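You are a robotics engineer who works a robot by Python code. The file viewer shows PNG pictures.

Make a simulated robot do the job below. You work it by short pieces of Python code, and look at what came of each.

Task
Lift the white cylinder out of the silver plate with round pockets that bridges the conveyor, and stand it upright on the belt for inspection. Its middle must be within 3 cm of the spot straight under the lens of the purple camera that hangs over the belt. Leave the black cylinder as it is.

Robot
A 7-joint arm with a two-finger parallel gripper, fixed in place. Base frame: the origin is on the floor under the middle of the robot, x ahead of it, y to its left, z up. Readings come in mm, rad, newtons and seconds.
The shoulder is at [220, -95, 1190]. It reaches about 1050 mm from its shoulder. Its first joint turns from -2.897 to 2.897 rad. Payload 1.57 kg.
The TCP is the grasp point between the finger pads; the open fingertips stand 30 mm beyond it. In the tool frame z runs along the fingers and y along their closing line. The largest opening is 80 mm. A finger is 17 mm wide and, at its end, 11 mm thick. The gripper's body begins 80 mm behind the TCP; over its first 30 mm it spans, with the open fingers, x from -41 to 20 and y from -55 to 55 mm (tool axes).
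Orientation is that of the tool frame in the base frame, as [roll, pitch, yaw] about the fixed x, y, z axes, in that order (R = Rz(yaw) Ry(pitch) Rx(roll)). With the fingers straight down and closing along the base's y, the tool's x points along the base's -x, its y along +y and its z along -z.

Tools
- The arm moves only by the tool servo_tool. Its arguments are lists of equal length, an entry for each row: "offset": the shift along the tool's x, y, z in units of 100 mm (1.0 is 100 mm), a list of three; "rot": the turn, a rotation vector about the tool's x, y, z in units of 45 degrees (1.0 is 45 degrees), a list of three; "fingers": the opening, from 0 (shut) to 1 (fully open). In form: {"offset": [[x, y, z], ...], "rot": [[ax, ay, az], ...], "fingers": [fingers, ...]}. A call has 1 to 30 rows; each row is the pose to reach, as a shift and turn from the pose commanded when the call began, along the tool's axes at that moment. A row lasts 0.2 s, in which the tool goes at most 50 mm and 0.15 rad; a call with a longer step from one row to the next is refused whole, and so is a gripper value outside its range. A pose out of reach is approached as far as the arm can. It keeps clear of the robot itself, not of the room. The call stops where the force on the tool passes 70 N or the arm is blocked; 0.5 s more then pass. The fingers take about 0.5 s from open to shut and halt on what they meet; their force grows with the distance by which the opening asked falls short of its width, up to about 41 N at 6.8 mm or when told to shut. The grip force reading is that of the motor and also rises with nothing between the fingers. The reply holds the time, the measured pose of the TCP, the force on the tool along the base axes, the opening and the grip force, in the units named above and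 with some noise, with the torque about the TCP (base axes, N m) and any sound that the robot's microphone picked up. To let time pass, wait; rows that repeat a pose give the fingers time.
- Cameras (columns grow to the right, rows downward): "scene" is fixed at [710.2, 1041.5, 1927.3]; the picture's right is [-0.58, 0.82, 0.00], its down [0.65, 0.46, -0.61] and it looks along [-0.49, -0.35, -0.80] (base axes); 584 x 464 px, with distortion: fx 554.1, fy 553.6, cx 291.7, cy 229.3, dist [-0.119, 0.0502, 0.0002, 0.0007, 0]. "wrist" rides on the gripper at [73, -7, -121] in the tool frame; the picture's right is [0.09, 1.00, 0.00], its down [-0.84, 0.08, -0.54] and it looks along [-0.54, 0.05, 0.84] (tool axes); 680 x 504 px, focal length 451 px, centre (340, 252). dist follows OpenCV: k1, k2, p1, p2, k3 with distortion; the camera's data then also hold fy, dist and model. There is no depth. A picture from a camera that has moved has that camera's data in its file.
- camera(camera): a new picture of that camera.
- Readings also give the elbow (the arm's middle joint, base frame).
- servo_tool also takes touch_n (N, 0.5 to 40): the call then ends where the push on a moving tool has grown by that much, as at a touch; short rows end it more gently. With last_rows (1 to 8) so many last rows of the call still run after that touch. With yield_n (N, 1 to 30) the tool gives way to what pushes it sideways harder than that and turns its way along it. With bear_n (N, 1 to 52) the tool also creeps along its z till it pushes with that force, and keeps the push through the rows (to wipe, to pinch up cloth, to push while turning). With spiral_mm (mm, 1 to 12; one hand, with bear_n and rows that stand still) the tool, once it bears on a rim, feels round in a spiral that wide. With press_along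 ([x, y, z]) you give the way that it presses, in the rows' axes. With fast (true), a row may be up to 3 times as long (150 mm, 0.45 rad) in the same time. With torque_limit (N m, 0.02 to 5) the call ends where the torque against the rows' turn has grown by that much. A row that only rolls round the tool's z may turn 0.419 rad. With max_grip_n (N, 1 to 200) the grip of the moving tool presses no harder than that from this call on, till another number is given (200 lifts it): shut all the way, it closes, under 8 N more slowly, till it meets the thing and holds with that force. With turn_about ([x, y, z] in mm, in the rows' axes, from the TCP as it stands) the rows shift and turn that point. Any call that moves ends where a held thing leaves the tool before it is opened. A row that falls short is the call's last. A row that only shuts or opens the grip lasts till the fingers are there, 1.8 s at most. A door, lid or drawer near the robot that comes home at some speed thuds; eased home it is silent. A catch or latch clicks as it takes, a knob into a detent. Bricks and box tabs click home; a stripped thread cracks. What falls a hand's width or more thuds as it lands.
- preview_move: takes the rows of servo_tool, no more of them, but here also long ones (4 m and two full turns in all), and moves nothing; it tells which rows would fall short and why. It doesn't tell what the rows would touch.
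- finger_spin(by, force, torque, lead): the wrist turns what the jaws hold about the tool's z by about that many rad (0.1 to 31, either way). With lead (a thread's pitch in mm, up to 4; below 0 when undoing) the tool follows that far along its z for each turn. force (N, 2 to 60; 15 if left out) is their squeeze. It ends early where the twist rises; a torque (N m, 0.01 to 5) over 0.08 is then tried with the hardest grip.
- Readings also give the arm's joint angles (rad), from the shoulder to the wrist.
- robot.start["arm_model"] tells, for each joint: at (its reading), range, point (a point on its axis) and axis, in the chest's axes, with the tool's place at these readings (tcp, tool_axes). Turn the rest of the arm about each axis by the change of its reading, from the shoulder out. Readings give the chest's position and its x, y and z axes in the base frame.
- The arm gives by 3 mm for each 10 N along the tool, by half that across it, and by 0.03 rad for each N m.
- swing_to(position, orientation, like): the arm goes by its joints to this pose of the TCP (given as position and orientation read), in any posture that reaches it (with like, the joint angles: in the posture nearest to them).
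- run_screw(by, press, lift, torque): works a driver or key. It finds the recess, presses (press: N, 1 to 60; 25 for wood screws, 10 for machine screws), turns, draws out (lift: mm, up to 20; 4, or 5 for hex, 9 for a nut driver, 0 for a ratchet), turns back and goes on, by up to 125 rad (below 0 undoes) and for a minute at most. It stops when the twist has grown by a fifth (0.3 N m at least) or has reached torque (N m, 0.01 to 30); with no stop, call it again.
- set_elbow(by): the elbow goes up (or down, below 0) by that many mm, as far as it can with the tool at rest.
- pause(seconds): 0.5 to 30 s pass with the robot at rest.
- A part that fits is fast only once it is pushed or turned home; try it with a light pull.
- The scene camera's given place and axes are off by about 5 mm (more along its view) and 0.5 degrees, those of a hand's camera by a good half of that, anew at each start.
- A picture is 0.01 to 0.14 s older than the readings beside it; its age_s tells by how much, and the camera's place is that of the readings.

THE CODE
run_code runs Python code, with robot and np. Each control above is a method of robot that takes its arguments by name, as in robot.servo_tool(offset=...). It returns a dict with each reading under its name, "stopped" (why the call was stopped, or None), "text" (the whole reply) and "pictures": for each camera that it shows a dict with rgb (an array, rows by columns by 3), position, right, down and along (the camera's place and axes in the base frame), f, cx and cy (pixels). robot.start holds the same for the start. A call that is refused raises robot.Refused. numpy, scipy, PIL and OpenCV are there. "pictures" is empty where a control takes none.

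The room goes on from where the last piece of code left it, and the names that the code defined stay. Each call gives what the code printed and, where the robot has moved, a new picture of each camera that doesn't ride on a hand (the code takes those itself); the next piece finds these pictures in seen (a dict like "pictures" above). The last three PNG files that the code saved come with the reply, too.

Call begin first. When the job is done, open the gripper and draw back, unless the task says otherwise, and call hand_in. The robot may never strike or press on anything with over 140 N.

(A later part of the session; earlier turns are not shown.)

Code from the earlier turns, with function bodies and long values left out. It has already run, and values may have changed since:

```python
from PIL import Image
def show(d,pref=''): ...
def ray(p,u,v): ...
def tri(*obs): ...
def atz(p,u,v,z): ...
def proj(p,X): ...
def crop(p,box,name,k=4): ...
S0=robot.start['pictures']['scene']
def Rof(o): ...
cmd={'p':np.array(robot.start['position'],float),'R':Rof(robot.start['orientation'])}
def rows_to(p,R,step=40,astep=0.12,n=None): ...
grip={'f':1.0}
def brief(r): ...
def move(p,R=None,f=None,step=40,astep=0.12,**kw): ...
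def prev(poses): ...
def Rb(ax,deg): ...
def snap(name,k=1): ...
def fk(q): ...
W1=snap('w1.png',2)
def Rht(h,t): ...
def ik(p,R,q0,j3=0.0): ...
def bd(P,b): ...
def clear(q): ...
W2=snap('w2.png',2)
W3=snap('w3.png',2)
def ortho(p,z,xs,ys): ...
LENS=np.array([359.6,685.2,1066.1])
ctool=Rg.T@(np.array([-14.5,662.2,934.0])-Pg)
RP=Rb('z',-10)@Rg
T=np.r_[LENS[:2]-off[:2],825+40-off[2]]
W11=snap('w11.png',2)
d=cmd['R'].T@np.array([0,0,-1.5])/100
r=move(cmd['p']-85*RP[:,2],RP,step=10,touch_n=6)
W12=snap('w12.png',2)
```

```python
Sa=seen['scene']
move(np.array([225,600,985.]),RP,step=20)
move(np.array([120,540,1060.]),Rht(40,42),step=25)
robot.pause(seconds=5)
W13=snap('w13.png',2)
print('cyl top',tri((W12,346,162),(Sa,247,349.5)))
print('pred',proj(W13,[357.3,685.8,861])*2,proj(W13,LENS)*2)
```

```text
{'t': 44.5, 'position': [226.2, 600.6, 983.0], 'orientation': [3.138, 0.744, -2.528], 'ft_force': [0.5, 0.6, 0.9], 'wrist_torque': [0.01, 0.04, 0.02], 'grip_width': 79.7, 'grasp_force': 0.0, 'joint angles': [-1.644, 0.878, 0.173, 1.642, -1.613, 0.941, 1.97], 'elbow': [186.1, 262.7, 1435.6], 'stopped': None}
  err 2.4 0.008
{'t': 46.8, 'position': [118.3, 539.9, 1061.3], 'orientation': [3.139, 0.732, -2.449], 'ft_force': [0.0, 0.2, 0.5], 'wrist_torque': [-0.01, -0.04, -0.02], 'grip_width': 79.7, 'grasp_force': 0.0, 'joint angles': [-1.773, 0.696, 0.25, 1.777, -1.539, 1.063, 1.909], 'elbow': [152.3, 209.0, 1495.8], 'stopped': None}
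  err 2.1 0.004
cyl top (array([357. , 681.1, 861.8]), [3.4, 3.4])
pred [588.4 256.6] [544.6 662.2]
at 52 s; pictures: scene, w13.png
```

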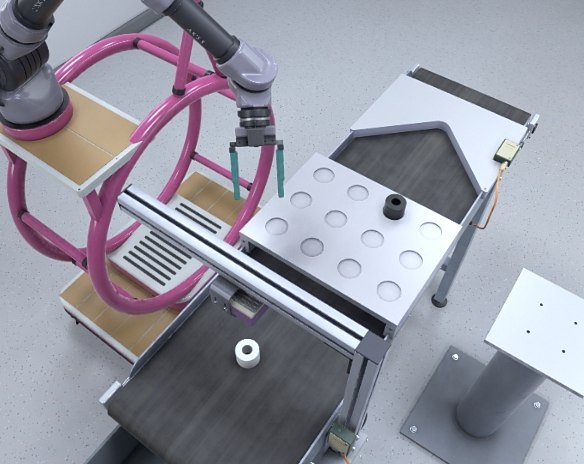

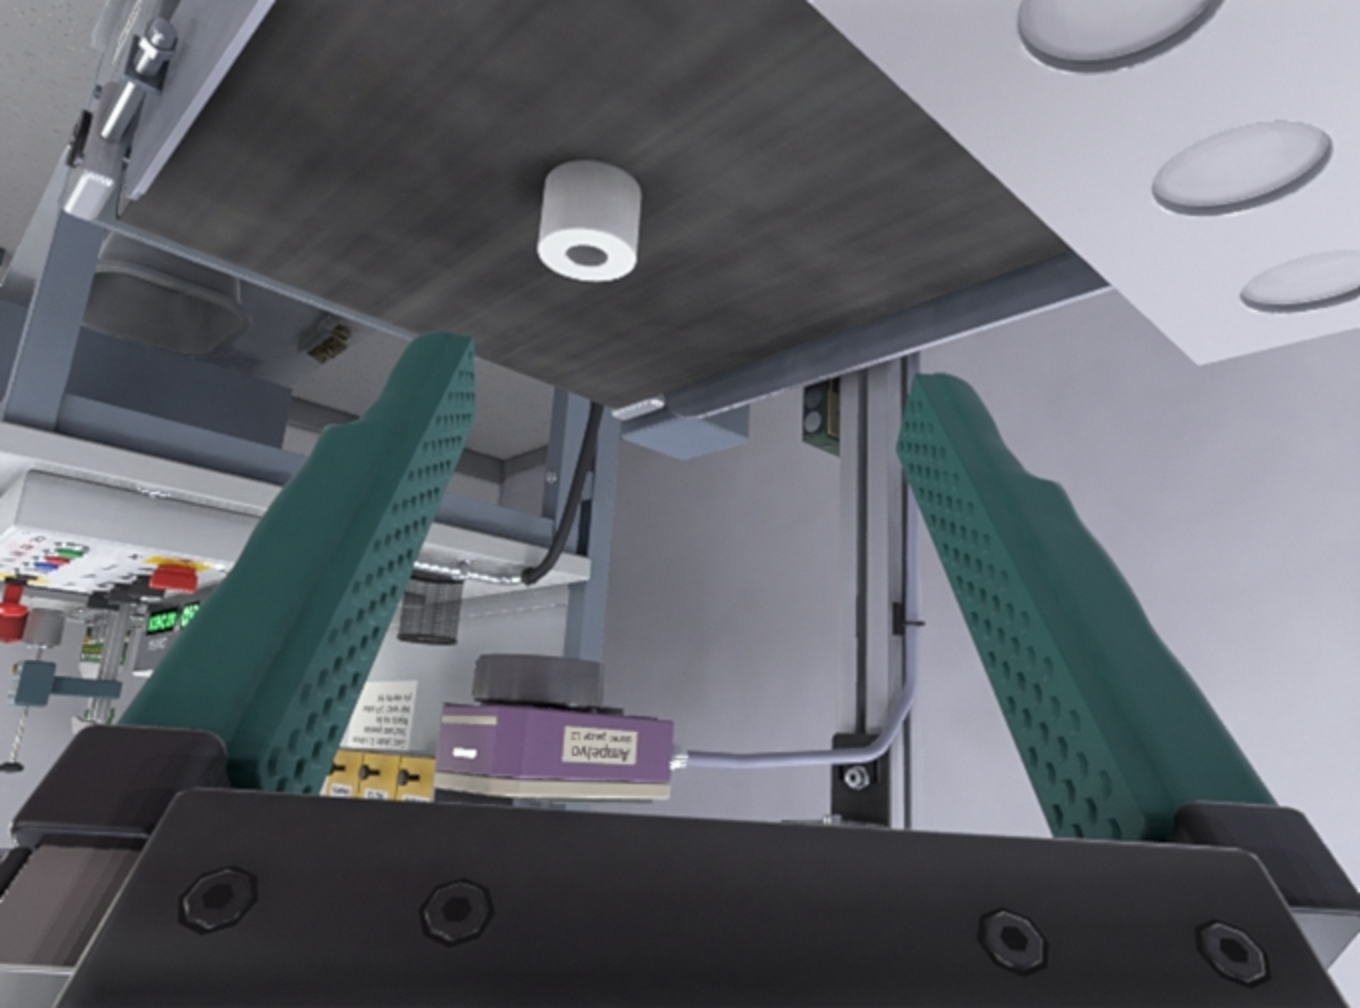

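```python
Xc,res=tri((W11,344,249),(W12,346,162),(W13,293.3,127.7));print(Xc,res)
Xl,res=tri((W1,307.5,271.5),(W2,246.5,310),(W3,283.5,351.5),(W13,270.5,330));print(Xl,res)
print('offset mm',np.linalg.norm(Xc[:2]-Xl[:2]), np.linalg.norm(atz(W13,293.3,127.7,861)[:2]-Xl[:2]))
a=Image.fromarray(S0['rgb']).crop((365,180,425,235)).resize((480,440),Image.BICUBIC)
b=Image.fromarray(seen['scene']['rgb']).crop((365,180,425,235)).resize((480,440),Image.BICUBIC)
Image.fromarray(np.hstack([a,b])).save('c1.png')
```

```text
[358.2 685.8 859.8] [0.1, 0.4, 0.5]
[ 359.5  684.6 1065.9] [0.9, 0.4, 0.4, 1.3]
offset mm 1.7691806012953752 2.5019992006393617
at 52 s; pictures: c1.png
```

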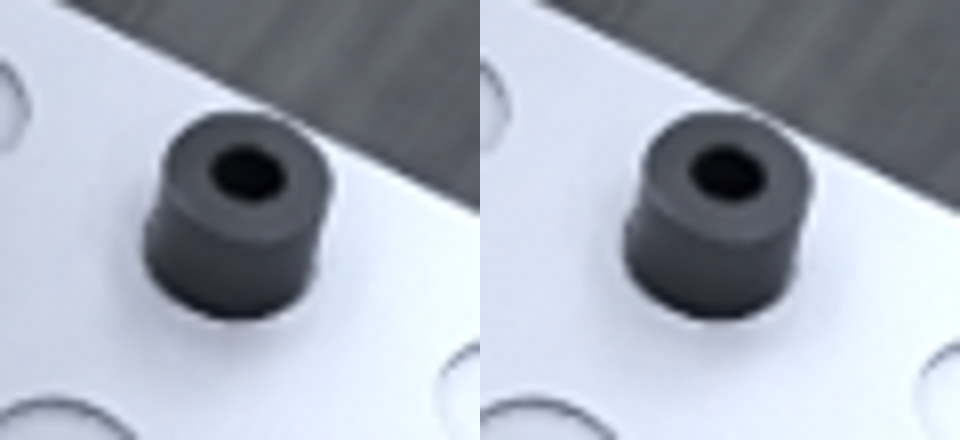

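Request:
hand_in()

```text
Handed in.
```

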